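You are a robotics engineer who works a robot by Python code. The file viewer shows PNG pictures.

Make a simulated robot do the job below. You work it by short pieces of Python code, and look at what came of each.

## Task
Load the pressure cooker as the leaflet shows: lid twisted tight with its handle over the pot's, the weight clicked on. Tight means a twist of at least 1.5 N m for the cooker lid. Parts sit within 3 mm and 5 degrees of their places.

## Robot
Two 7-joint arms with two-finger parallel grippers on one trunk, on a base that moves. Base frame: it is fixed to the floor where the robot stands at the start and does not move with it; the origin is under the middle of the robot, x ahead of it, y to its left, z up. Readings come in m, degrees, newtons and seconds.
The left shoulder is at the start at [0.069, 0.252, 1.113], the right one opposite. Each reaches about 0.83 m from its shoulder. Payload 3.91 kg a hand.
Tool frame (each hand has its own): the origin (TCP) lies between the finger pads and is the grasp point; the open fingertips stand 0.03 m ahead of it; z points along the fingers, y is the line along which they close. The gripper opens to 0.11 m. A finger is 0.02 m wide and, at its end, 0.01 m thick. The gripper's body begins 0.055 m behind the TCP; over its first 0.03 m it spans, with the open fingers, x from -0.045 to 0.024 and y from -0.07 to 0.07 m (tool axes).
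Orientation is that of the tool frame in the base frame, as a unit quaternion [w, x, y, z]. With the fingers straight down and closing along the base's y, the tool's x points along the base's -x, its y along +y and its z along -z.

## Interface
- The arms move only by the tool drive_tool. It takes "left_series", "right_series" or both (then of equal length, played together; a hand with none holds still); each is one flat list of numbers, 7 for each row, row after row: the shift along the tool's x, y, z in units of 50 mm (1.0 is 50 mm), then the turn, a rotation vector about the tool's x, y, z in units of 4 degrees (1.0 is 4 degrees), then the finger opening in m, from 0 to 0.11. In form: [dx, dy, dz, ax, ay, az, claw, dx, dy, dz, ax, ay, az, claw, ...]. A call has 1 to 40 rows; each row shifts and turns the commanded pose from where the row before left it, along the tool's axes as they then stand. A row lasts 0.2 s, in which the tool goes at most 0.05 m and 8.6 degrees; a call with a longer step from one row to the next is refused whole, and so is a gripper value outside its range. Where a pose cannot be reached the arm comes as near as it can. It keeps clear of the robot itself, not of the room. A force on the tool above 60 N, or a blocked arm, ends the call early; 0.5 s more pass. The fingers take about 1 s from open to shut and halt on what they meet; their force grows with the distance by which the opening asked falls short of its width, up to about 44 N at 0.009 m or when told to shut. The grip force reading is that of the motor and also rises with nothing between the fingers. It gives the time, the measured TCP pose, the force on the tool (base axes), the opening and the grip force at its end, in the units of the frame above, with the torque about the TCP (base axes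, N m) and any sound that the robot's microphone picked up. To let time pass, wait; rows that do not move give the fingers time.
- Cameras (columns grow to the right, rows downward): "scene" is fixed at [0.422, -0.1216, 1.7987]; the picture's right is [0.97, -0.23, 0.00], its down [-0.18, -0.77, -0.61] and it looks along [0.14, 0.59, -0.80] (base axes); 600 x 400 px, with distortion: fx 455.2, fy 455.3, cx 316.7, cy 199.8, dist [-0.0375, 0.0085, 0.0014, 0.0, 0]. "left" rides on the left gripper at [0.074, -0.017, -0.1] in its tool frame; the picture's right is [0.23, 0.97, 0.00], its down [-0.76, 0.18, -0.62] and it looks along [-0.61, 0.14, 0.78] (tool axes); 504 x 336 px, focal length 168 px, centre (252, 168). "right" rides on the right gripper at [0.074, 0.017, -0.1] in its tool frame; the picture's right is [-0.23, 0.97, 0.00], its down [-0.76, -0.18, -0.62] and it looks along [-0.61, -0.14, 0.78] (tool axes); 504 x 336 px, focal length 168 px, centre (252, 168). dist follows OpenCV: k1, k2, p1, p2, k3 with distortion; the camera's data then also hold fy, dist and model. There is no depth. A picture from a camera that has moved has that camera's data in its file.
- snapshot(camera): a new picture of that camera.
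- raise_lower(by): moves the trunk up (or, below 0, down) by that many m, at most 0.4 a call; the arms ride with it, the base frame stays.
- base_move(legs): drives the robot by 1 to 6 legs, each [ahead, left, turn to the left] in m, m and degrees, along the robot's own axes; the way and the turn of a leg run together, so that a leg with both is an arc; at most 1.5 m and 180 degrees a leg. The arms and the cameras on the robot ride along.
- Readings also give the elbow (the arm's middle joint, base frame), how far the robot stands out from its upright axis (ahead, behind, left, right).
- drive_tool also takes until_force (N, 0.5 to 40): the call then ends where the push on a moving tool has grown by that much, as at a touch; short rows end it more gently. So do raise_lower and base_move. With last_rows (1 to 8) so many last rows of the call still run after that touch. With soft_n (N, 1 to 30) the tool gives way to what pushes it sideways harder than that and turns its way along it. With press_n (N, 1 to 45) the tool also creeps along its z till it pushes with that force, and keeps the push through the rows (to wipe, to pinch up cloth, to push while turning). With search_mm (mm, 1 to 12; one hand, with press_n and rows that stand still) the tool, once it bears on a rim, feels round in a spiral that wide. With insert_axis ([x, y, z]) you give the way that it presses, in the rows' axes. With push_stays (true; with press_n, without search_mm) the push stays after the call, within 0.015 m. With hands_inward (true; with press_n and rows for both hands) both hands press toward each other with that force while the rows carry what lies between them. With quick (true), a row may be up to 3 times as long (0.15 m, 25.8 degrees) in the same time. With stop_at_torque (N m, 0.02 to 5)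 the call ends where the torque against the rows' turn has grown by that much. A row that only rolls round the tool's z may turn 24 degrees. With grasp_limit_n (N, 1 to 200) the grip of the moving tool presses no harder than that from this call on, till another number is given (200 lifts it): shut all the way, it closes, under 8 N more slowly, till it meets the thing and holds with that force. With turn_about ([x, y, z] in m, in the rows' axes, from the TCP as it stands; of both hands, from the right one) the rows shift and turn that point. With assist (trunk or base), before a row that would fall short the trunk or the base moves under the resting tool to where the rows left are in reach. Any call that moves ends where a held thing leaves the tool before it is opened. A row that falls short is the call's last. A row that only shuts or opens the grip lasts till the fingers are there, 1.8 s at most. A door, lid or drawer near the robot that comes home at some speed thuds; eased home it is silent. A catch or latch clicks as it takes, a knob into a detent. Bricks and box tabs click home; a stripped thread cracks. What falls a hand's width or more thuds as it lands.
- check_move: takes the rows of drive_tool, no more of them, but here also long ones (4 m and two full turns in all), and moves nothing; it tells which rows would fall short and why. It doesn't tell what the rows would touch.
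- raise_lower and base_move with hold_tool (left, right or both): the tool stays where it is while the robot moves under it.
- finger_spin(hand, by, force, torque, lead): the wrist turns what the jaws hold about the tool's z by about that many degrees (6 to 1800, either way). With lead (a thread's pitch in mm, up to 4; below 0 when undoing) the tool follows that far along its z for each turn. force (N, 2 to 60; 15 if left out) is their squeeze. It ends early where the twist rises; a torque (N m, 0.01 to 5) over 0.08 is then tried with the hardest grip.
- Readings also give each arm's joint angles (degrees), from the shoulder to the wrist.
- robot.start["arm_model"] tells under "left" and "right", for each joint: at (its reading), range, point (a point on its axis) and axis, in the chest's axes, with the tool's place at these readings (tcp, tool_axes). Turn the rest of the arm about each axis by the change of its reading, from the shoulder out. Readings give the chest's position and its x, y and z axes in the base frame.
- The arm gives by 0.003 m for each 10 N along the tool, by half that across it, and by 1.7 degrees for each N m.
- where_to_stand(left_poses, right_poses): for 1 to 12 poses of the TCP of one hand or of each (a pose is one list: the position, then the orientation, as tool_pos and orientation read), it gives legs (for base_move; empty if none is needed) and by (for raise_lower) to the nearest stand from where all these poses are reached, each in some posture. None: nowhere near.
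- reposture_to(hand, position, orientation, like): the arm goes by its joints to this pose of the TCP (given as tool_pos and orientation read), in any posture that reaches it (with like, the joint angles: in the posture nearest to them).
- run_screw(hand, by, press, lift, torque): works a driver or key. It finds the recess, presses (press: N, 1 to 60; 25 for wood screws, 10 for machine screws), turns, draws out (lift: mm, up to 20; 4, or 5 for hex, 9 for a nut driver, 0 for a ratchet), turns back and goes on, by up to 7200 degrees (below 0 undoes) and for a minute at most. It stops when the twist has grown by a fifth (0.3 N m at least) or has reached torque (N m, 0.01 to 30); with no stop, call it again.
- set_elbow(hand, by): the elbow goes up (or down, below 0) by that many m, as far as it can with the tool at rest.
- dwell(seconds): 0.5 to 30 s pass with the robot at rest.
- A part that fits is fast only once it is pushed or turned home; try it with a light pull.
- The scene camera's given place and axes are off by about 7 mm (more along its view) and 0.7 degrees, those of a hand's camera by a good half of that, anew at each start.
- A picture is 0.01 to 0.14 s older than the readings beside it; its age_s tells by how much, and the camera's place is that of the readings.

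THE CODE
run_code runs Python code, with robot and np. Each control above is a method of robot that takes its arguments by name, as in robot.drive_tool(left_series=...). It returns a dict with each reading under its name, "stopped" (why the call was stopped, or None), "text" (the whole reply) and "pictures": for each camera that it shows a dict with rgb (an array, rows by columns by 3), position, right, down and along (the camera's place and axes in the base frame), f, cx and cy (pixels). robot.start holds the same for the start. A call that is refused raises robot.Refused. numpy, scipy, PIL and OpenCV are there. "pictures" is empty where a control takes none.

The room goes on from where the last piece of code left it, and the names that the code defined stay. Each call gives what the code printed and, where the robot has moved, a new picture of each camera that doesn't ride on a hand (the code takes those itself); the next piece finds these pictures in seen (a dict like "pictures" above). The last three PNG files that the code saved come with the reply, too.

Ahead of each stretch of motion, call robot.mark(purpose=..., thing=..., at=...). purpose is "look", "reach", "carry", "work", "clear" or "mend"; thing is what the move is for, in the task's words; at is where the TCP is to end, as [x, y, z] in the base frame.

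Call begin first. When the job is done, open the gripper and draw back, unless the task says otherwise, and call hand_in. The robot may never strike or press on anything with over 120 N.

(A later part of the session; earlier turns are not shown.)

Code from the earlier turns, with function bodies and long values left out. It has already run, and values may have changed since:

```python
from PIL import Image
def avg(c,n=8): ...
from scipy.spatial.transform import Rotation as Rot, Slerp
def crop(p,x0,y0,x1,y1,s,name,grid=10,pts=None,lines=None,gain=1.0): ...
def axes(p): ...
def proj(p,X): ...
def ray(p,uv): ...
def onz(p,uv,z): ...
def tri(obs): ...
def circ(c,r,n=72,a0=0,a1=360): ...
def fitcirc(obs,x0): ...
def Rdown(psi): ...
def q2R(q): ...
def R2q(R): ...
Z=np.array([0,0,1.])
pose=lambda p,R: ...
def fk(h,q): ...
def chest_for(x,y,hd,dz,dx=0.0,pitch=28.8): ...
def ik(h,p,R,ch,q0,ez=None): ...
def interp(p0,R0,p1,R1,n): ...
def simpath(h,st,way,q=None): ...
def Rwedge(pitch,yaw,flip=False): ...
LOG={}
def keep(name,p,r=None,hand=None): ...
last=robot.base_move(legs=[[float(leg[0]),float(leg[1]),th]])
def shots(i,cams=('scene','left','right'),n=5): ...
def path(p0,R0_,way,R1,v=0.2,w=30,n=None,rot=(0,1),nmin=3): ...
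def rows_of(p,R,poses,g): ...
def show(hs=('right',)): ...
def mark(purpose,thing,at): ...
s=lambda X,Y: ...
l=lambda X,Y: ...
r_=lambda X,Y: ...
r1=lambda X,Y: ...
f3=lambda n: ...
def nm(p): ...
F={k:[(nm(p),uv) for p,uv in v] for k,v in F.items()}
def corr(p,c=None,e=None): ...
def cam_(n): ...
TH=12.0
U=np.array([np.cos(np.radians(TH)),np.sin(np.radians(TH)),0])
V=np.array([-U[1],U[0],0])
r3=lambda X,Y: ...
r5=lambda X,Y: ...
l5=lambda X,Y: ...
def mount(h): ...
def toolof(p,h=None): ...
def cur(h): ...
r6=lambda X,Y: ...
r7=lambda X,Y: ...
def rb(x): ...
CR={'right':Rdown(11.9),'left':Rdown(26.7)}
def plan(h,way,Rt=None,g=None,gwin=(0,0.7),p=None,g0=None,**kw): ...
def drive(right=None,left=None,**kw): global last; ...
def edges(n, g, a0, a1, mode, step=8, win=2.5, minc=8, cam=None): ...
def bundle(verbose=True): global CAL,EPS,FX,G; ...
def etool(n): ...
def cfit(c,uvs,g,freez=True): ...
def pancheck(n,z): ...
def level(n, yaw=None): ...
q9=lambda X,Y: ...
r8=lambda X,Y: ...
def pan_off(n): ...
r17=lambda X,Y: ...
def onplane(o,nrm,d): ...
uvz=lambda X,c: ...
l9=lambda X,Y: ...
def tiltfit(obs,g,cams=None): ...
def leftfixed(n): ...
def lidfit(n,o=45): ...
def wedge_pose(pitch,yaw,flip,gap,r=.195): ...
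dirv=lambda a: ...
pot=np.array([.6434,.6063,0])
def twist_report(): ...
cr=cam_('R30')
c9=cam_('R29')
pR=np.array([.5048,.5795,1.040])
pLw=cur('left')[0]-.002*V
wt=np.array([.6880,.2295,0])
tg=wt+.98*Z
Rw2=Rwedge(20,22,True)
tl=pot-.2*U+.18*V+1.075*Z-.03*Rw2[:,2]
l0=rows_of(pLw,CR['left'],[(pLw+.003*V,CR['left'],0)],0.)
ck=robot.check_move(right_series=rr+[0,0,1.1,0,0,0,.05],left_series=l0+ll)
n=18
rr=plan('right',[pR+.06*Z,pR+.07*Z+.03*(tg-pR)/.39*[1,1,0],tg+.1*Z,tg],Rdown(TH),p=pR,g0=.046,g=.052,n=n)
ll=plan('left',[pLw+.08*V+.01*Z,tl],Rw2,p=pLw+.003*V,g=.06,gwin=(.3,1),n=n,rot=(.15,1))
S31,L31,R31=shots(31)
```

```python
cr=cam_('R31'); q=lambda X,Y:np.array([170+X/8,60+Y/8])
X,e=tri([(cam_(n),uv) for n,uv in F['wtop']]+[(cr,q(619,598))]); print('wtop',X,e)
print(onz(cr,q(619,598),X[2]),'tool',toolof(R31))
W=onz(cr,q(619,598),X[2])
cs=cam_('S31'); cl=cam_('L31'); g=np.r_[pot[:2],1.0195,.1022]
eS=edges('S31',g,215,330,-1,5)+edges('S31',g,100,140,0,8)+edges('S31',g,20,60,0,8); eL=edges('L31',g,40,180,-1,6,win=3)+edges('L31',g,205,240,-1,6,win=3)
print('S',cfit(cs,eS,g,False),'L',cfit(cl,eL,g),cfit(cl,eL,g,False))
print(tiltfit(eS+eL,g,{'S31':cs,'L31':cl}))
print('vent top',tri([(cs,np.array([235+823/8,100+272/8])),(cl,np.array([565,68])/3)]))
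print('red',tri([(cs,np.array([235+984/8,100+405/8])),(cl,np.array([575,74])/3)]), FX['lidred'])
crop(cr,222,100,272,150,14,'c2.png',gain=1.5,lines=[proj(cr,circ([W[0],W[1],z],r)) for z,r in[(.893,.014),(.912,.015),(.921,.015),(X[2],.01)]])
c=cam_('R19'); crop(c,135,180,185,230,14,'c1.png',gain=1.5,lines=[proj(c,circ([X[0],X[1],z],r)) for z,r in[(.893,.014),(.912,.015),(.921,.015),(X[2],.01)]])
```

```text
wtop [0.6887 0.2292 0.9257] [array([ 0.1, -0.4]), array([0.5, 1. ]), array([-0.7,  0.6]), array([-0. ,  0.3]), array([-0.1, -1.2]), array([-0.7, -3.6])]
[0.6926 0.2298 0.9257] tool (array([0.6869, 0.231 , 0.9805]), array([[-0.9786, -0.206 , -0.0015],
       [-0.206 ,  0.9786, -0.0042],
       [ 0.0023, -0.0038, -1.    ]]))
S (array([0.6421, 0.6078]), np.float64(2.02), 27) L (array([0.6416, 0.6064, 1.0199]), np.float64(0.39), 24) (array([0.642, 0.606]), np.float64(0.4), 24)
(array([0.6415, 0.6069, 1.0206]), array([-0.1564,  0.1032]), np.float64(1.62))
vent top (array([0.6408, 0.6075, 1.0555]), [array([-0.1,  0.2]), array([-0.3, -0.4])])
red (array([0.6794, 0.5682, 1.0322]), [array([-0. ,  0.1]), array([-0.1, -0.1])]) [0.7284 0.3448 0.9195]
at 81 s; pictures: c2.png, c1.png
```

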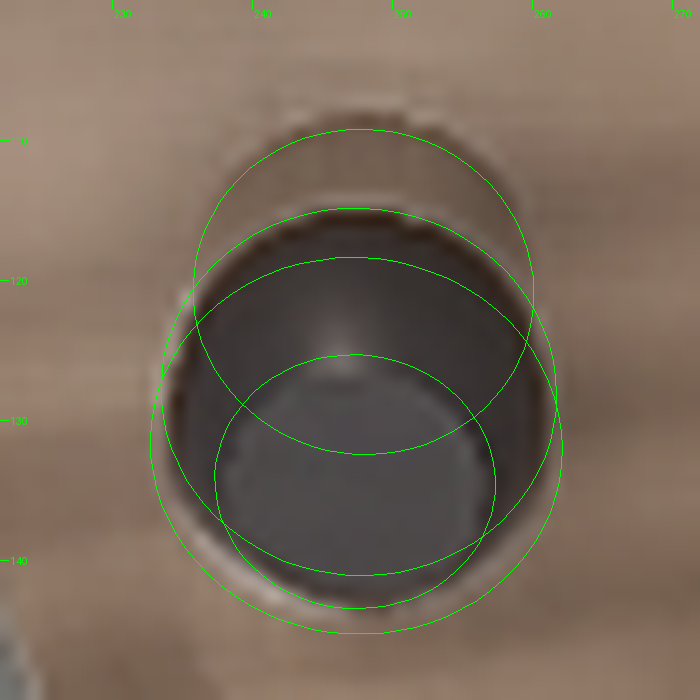

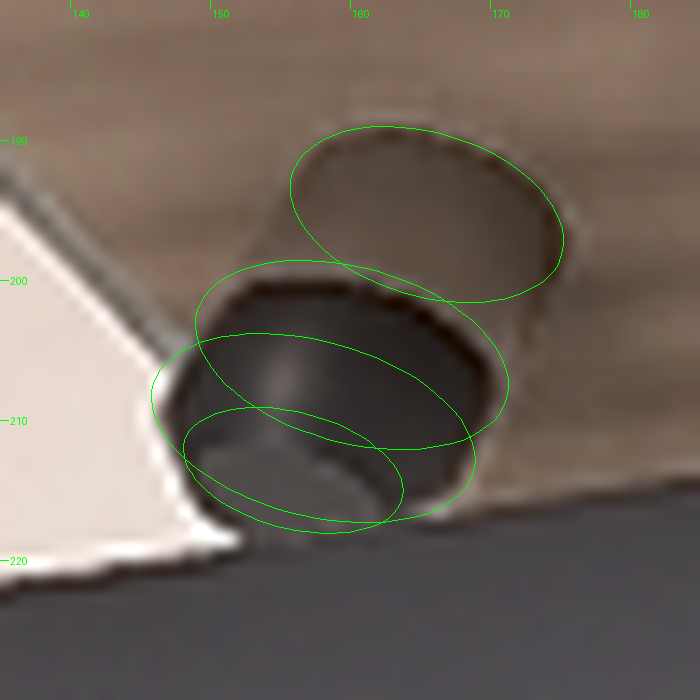

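```python
CR['right']=Rot.from_rotvec([-.003,.001,0]).as_matrix()@Rdown(12.); print(CR['right'][:,2])
p=np.array([.6869,.231,.9803]); tg=np.array([.6903,.2298,.930]); mark('reach','weight',tg)
drive(plan('right',[tg],Rdown(TH),p=p,g=.046,v=.07)+[0,0,0,0,0,0,.046]+[0,0,0,0,0,0,0.]); pl=tg.copy()
S32,L32,R32=shots(32)
c=cam_('R32'); tp,R=toolof(R32)
crop(c,205,105,290,185,12,'c2.png',gain=1.5,lines=[proj(c,circ([tp[0],tp[1],z],r)) for z,r in[(.893,.014),(.914,.014),(.931,.0087)]])
```

```text
[-0.001 -0.003 -1.   ]
t 83.5 stopped None
right [0.6892 0.2291 0.9315] yaw 11.90 z [ 0.0003  0.0038 -1.    ] F [0.3, 0.2, 0.3] T [-0.02, 0.01, 0.02] w 0.0265 g 43.7 
  q [120.9, 76.2, -91.3, 113.3, -89.1, 90.4, -128.1] el [0.5268, -0.0341, 1.1159]
  > right joints allow a turn about the tool's z of: [300.0, -40.0]
at 84 s; pictures: scene, c2.png
```

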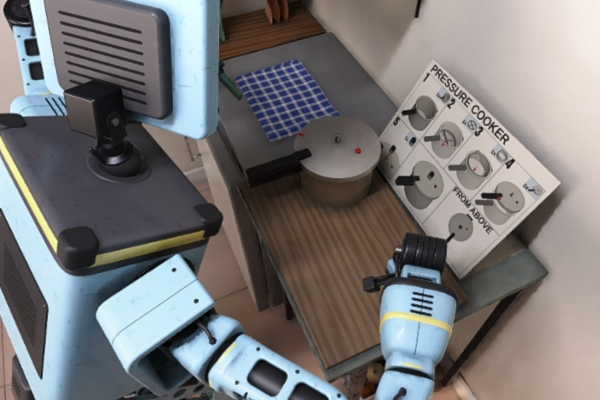

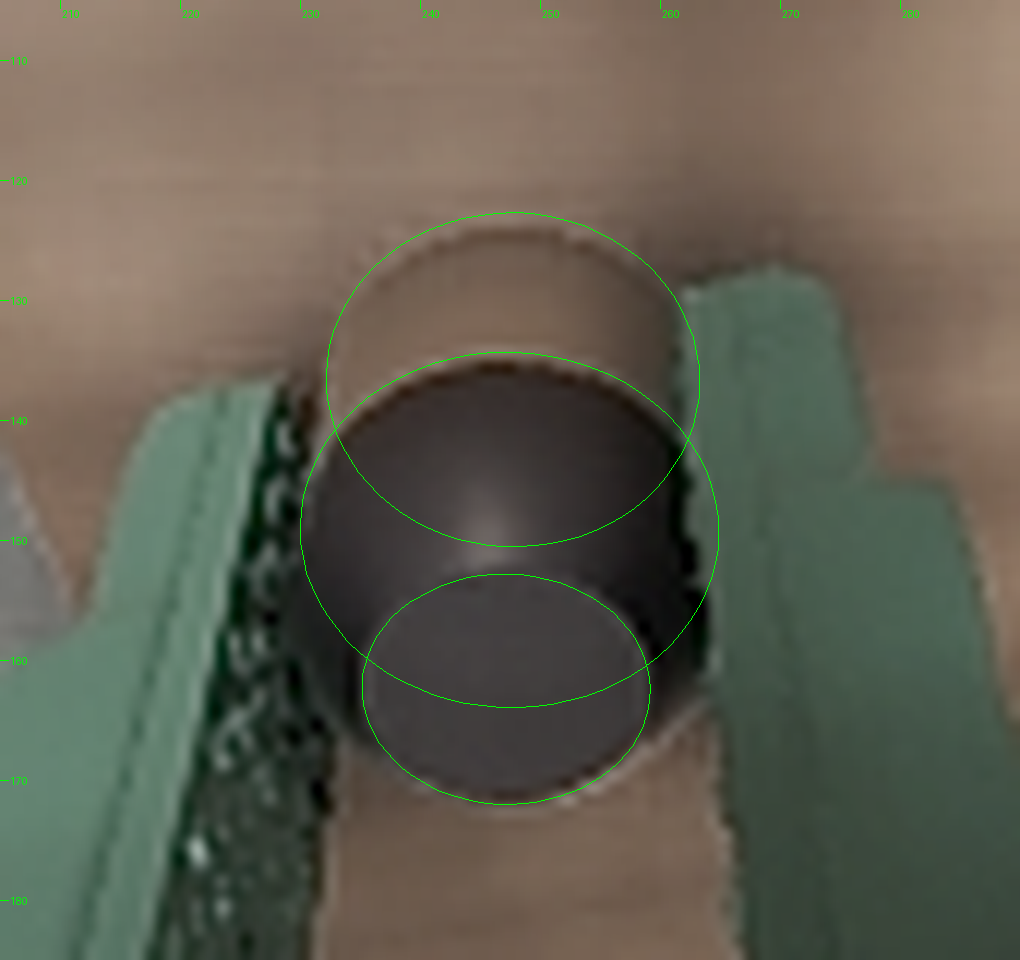

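```python
pot=np.array([.6416,.6068,0]); p=np.array([.6896,.2294,.9308]); tg=pot+1.112*Z
way=[p+[0,0,.2],tg+[0,-.01,.03],tg]; ok=True
for a,b,f in path(p,CR['right'],way,Rdown(TH)):
    d=np.linalg.norm((a-pot)[:2]); ok&=(d>.16 or a[2]-.038>1.07)
rows=plan('right',way,Rdown(TH),p=p)
ck=robot.check_move(right_series=rows+[0,0,.9,0,0,0,0]); print(ok,ck['text'])
if ok and ck['text'].startswith('every'):
    mark('carry','weight',tg); drive(rows); pl=tg.copy()
    S33,L33,R33=shots(33)
    c=cam_('R33'); tp,R=toolof(R33); g=np.r_[pot[:2],1.02,.1022]
    e=edges('R33',g,55,160,0,4,win=4,minc=5)+edges('R33',g,225,330,0,4,win=4,minc=5)
    print(cfit(c,e,g),tiltfit(e,g,{'R33':c}),'weight bottom',tp+R@[-.0005,0,.0378])
    crop(c,120,0,380,210,5,'c2.png',gain=1.2,pts=[uv for _,uv in e],lines=[proj(c,circ([tp[0],tp[1],1.035],.008))])
    crop(L33,160,0,220,50,16,'c1.png',gain=1.2,pts=proj(cam_('L33'),np.array([[tp[0],tp[1],z] for z in np.arange(1.03,1.1,.005)])))
```

```text
True every row is in reach
t 87.5 stopped None
right [0.6419 0.606  1.1123] yaw 11.90 z [-0.0015  0.0035 -1.    ] F [0.1, 0.7, -1.4] T [0.0, 0.02, 0.0] w 0.0265 g 44.5 
  q [139.9, 10.5, -90.4, 65.6, -72.3, 101.3, -108.3] el [0.5781, 0.3116, 1.2371]
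  > right joints allow a turn about the tool's z of: [300.0, -60.0]
(array([0.6419, 0.6053, 1.0205]), np.float64(0.86), 45) (array([0.6418, 0.6052, 1.0205]), array([-0.1505, -0.1078]), np.float64(0.86)) weight bottom [0.6424 0.6062 1.0745]
at 87 s; pictures: scene, c2.png, c1.png
```

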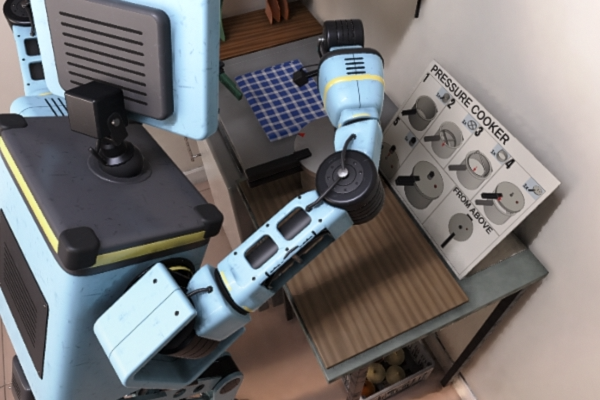

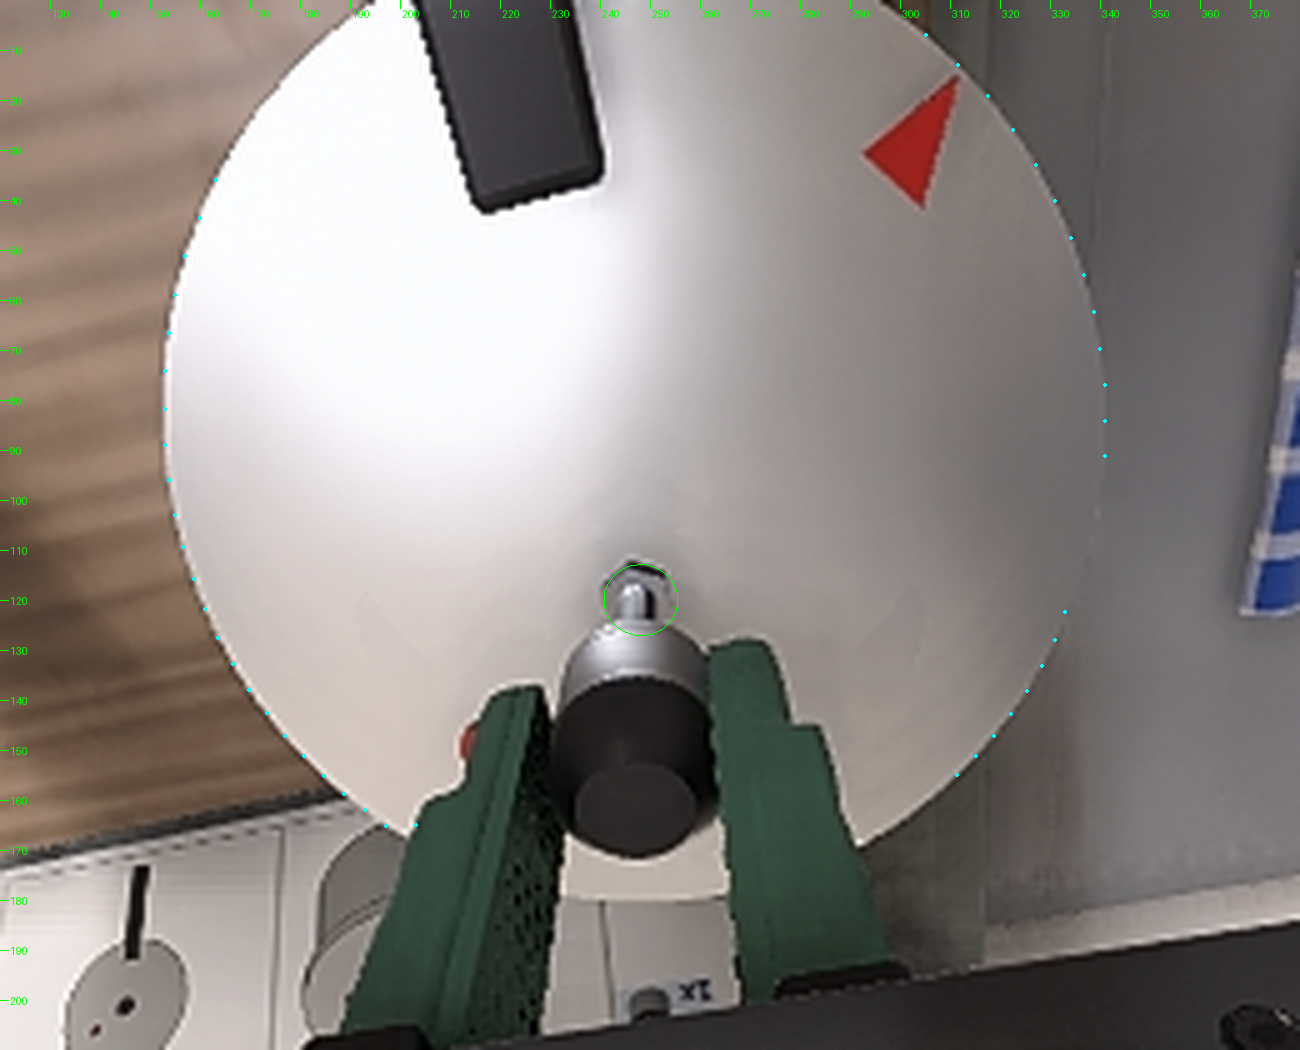

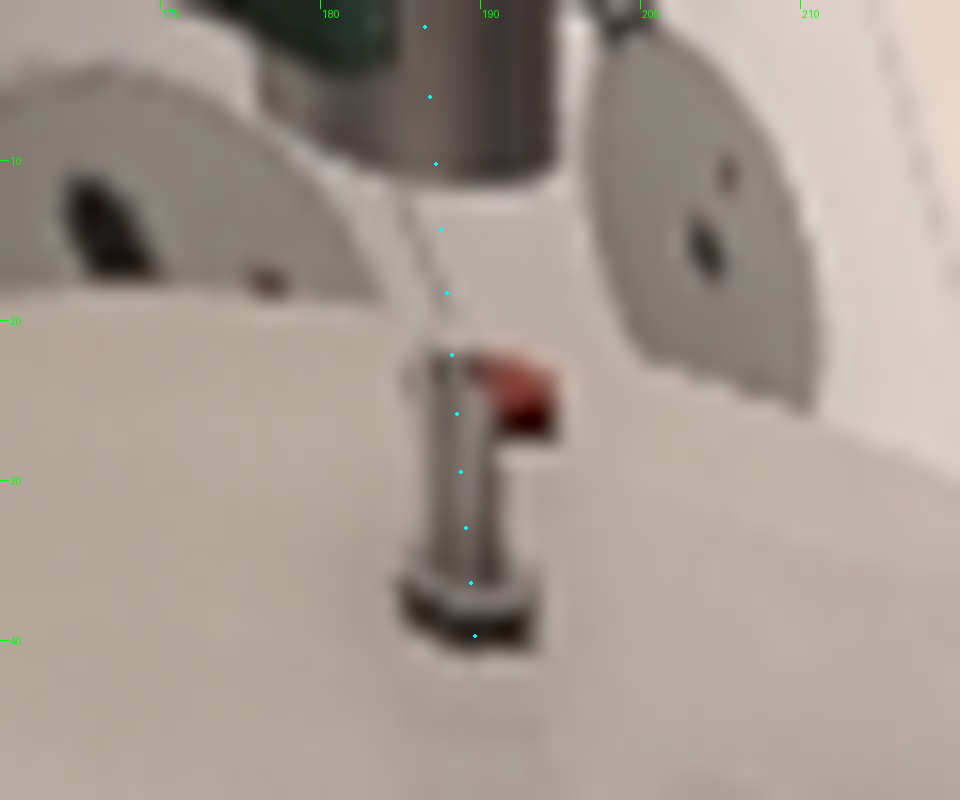

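```python
CR['right']=Rot.from_rotvec([.002,.0005,0]).as_matrix()@Rdown(12.)
p=np.array([.6419,.6060,1.112]); t1=p+[-.0008,-.0012,-.016]
rows=plan('right',[t1],Rdown(TH),p=p,n=4)+[0,0,.05,0,0,0,0]*11
mark('carry','weight',[t1[0],t1[1],1.074])
drive(rows,until_force=8)
S34,L34,R34=shots(34)
crop(R34,190,90,310,190,8,'c2.png',gain=1.2)
crop(L34,160,0,220,50,16,'c1.png',gain=1.2)
```

```text
t 91.0 stopped stopped in row 15 (right hand): the force on the tool changed by as much as was asked; the commanded pose now lies on the row's line, as far along as the tool got
right [0.6402 0.6053 1.0779] yaw 11.85 z [-0.0011  0.0048 -1.    ] F [-0.2, 0.9, 1.3] T [-0.01, 0.04, -0.01] w 0.0265 g 43.5 
  q [136.9, 12.2, -91.3, 70.1, -74.2, 98.1, -106.3] el [0.5874, 0.3061, 1.2152]
  > right joints allow a turn about the tool's z of: [300.0, -60.0]
  > heard: snap
  > stopped in row 15 (right hand): the force on the tool changed by as much as was asked; the commanded pose now lies on the row's line, as far along as the tool got
at 91 s; pictures: scene, c2.png, c1.png
```

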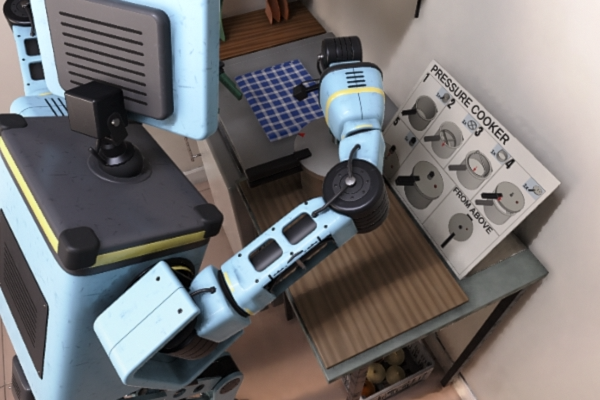

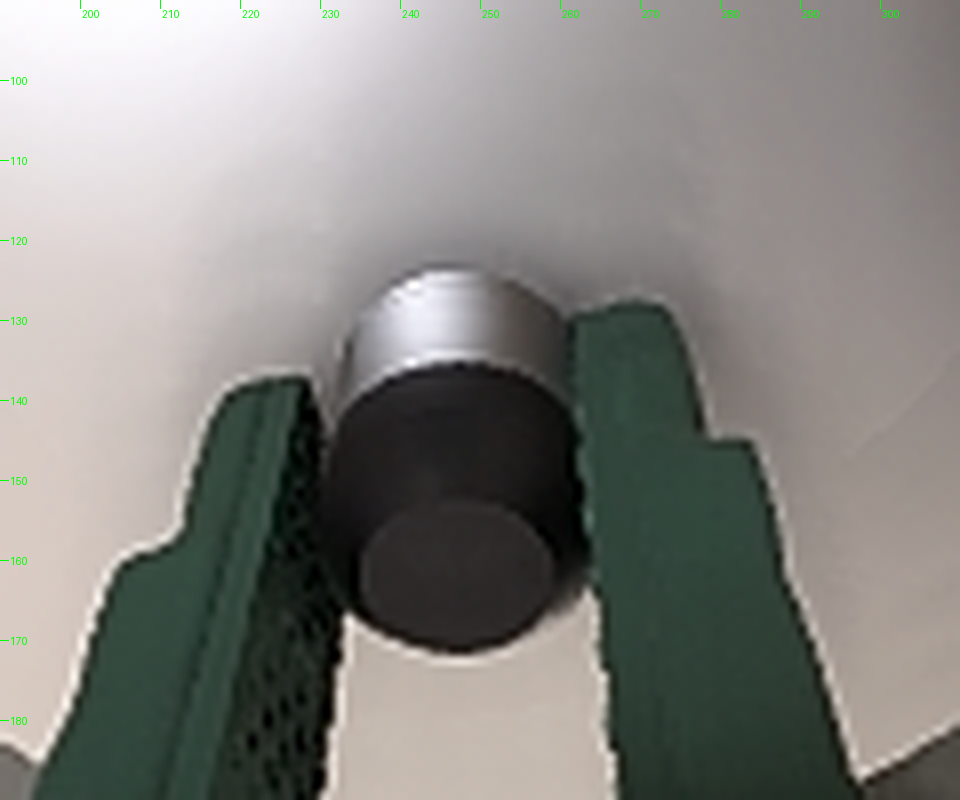

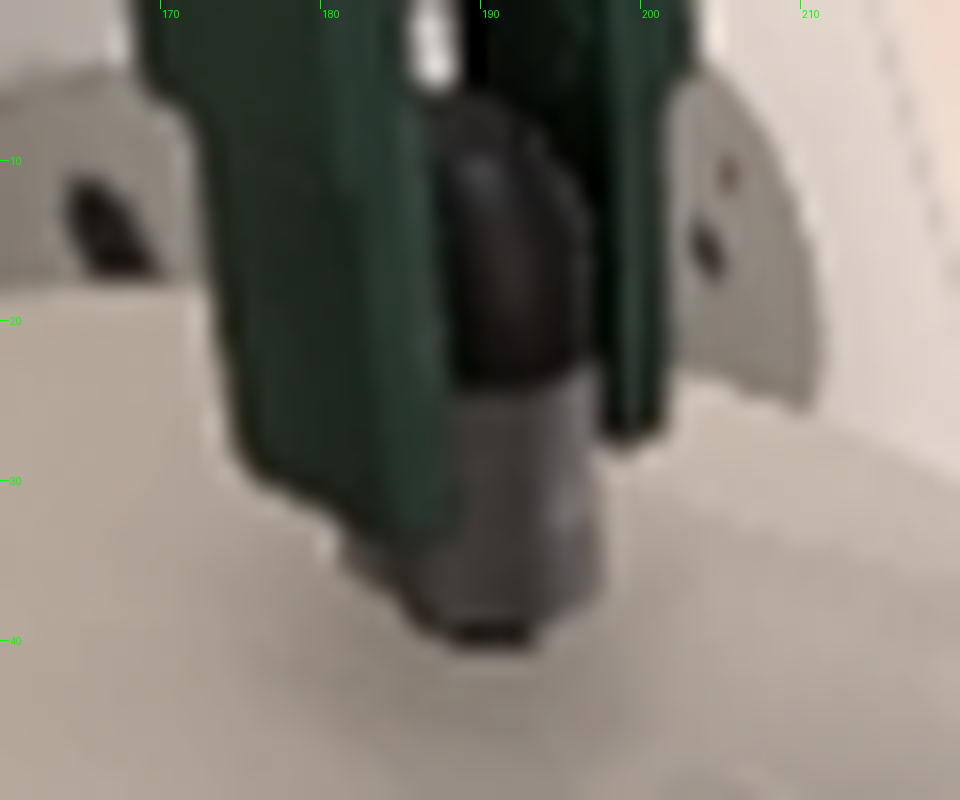

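```python
p=cur('right')[0]; mark('work','weight',p)
drive([0,0,.025,0,0,0,0]*2+[0]*14); zp=cur('right')[0][2]; fp=last['right_contact_force'][2]
L35,=shots(35,('left',))
up=(fp+4.0)*0.0003
print('up',up)
drive([0,0,-up/3/.05,0,0,0,0]*3+[0]*14)
L36,=shots(36,('left',))
ims=[]
for n in ['L34','L35','L36']:
    crop(LOG[n],170,0,210,50,12,'t.png',gain=1.2); ims.append(np.array(Image.open('t.png')))
Image.fromarray(np.hstack(ims)).save('t.png')
```

```text
t 91.9 stopped None
right [0.6401 0.6053 1.078 ] yaw 11.88 z [-0.0015  0.0051 -1.    ] F [-1.7, 0.9, 4.0] T [-0.04, 0.02, -0.01] w 0.0265 g 44.0 
  q [136.8, 12.2, -91.3, 70.0, -74.2, 98.1, -106.4] el [0.5874, 0.3061, 1.2152]
  > right joints allow a turn about the tool's z of: [300.0, -60.0]
up 0.0024
t 93.0 stopped None
right [0.6402 0.6053 1.078 ] yaw 11.88 z [-0.0013  0.0048 -1.    ] F [-0.3, 1.2, -0.7] T [0.0, 0.01, 0.02] w 0.0265 g 44.1 
  q [136.8, 12.2, -91.3, 70.1, -74.2, 98.1, -106.3] el [0.5874, 0.3061, 1.2152]
  > right joints allow a turn about the tool's z of: [300.0, -60.0]
at 93 s; pictures: scene, t.png
```

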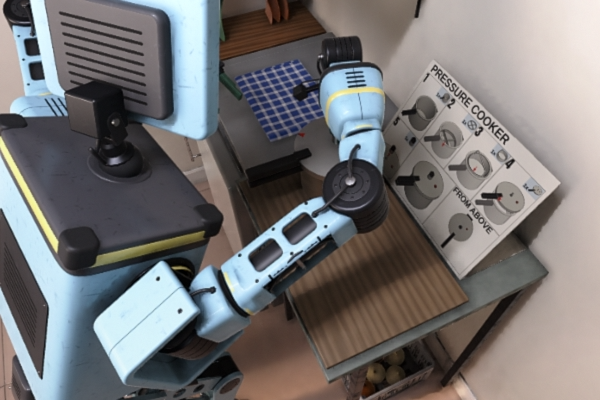

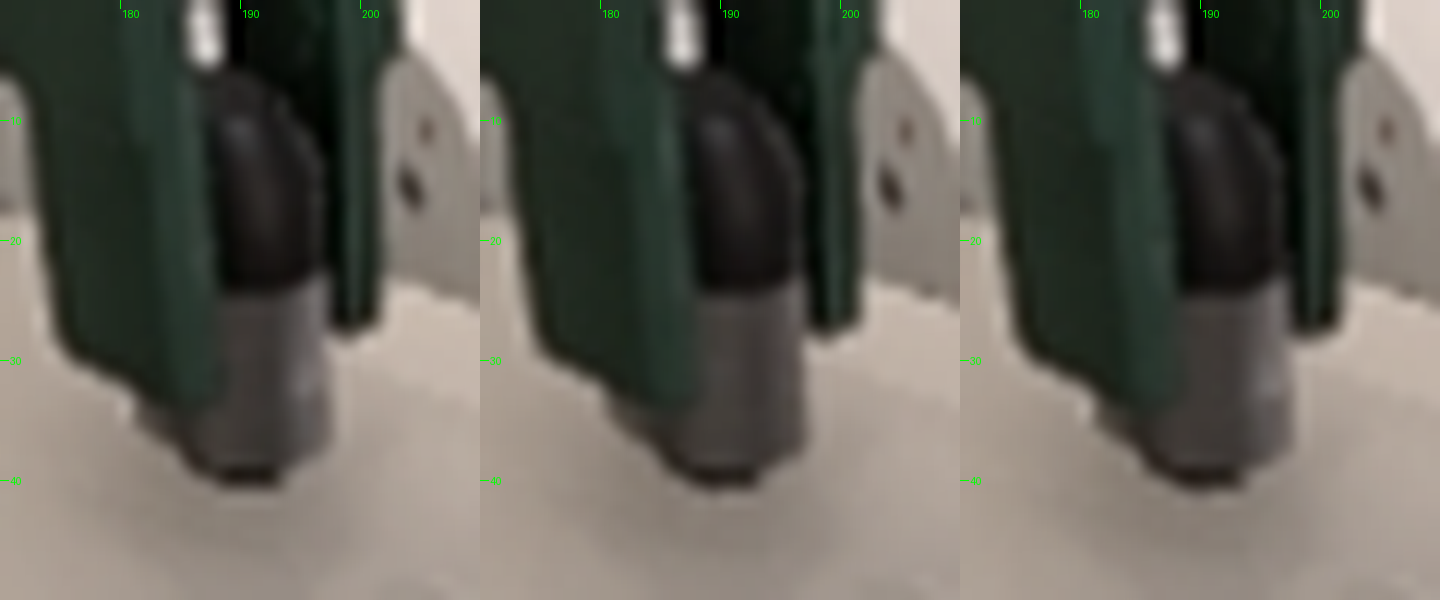

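```python
drive([0,0,-.019,0,0,0,0]*2+[0]*14)
L37,=shots(37,('left',))
ims=[]
for n in ['L35','L37']:
    crop(LOG[n],170,0,210,50,12,'t.png',gain=1.2); ims.append(np.array(Image.open('t.png')))
Image.fromarray(np.hstack(ims)).save('t.png')
```

```text
t 93.9 stopped None
right [0.6402 0.6054 1.078 ] yaw 11.88 z [-0.0017  0.0044 -1.    ] F [-1.1, 0.2, -5.8] T [-0.01, -0.01, 0.04] w 0.0265 g 43.7 
  q [136.9, 12.2, -91.2, 70.1, -74.2, 98.2, -106.3] el [0.5874, 0.3061, 1.2152]
  > right joints allow a turn about the tool's z of: [300.0, -60.0]
at 94 s; pictures: scene, t.png
```

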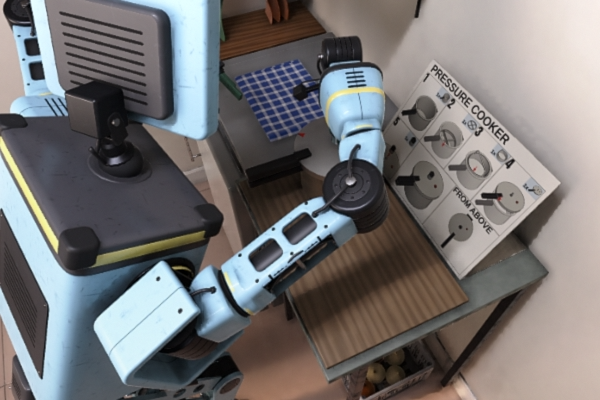

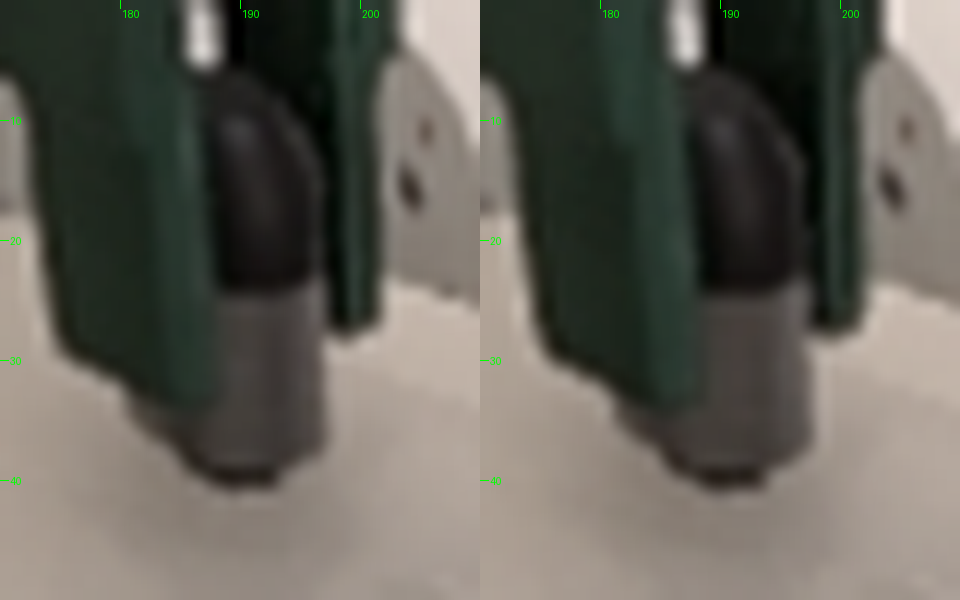

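```python
p=np.array([.6402,.6053,1.078]); tg=np.array([.57,.55,1.19])
rows=[0,0,.035,0,0,0,0, 0,0,0,0,0,0,.05]+plan('right',[p+.09*Z,tg],p=p,g0=.05,g=.08,v=.13)
ck=robot.check_move(right_series=rows); print(ck['text'])
if ck['text'].startswith('every'):
    mark('clear','weight',tg); drive(rows)
    S38,L38,R38=shots(38)
    crop(R38,140,20,400,210,5,'c2.png',gain=1.4)
    crop(L38,100,0,320,140,6,'c1.png',gain=1.4)
    g=np.r_[pot[:2],1.02,.1022]; e=edges('L38',g,40,180,-1,6,win=3)+edges('L38',g,205,240,-1,6,win=3)+edges('R38',g,130,180,0,6)+edges('R38',g,205,330,0,6)
    print(tiltfit(e,g,{n:cam_(n) for n in('L38','R38')}))
```

```text
every row is in reach
t 96.6 stopped None
right [0.5715 0.5491 1.1891] yaw 11.85 z [-0.0028  0.0014 -1.    ] F [0.3, -0.8, 0.1] T [0.0, 0.02, 0.0] w 0.0796 g 0.0 
  q [147.9, 18.2, -84.2, 82.1, -63.6, 107.4, -95.8] el [0.5752, 0.2564, 1.2739]
  > right joints allow a turn about the tool's z of: [280.0, -80.0]
(array([0.6429, 0.6051, 1.0198]), array([-0.3172,  0.5445]), np.float64(0.34))
at 97 s; pictures: scene, c2.png, c1.png
```

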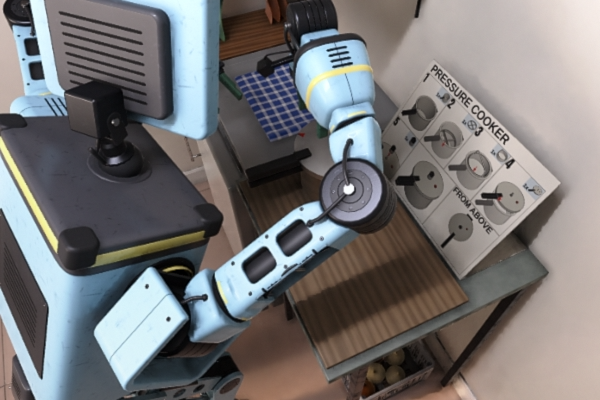

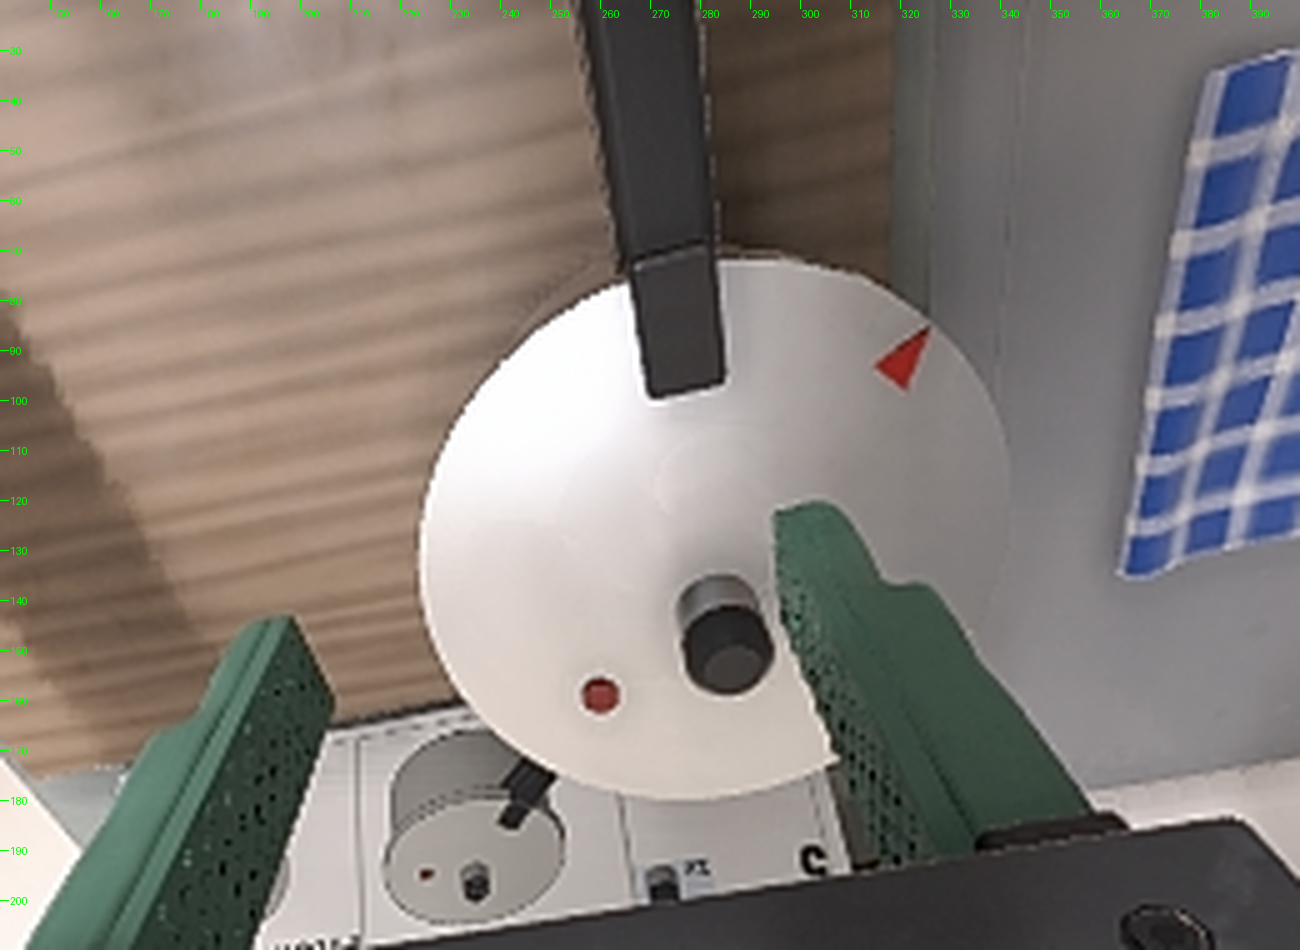

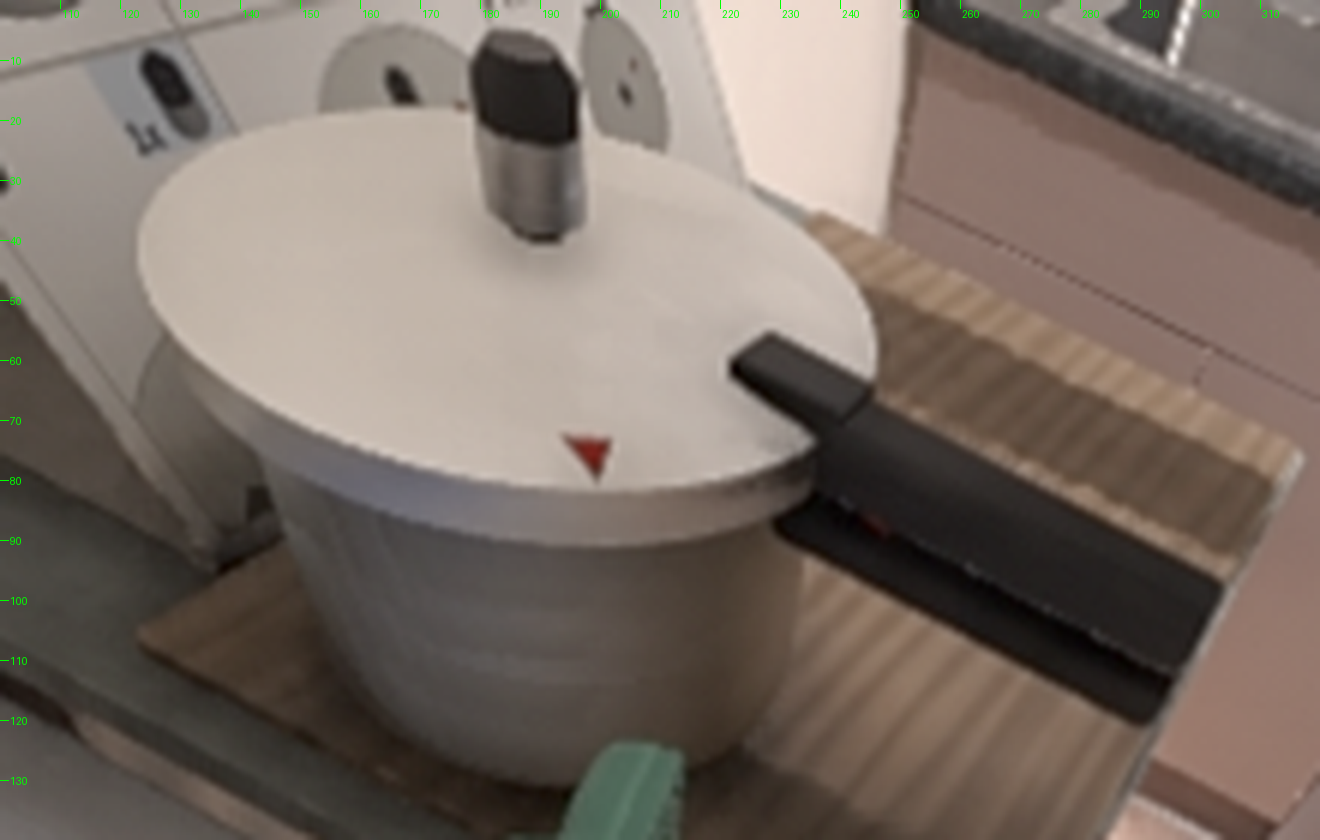

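Request:
hand_in()

```text
Handed in.
```

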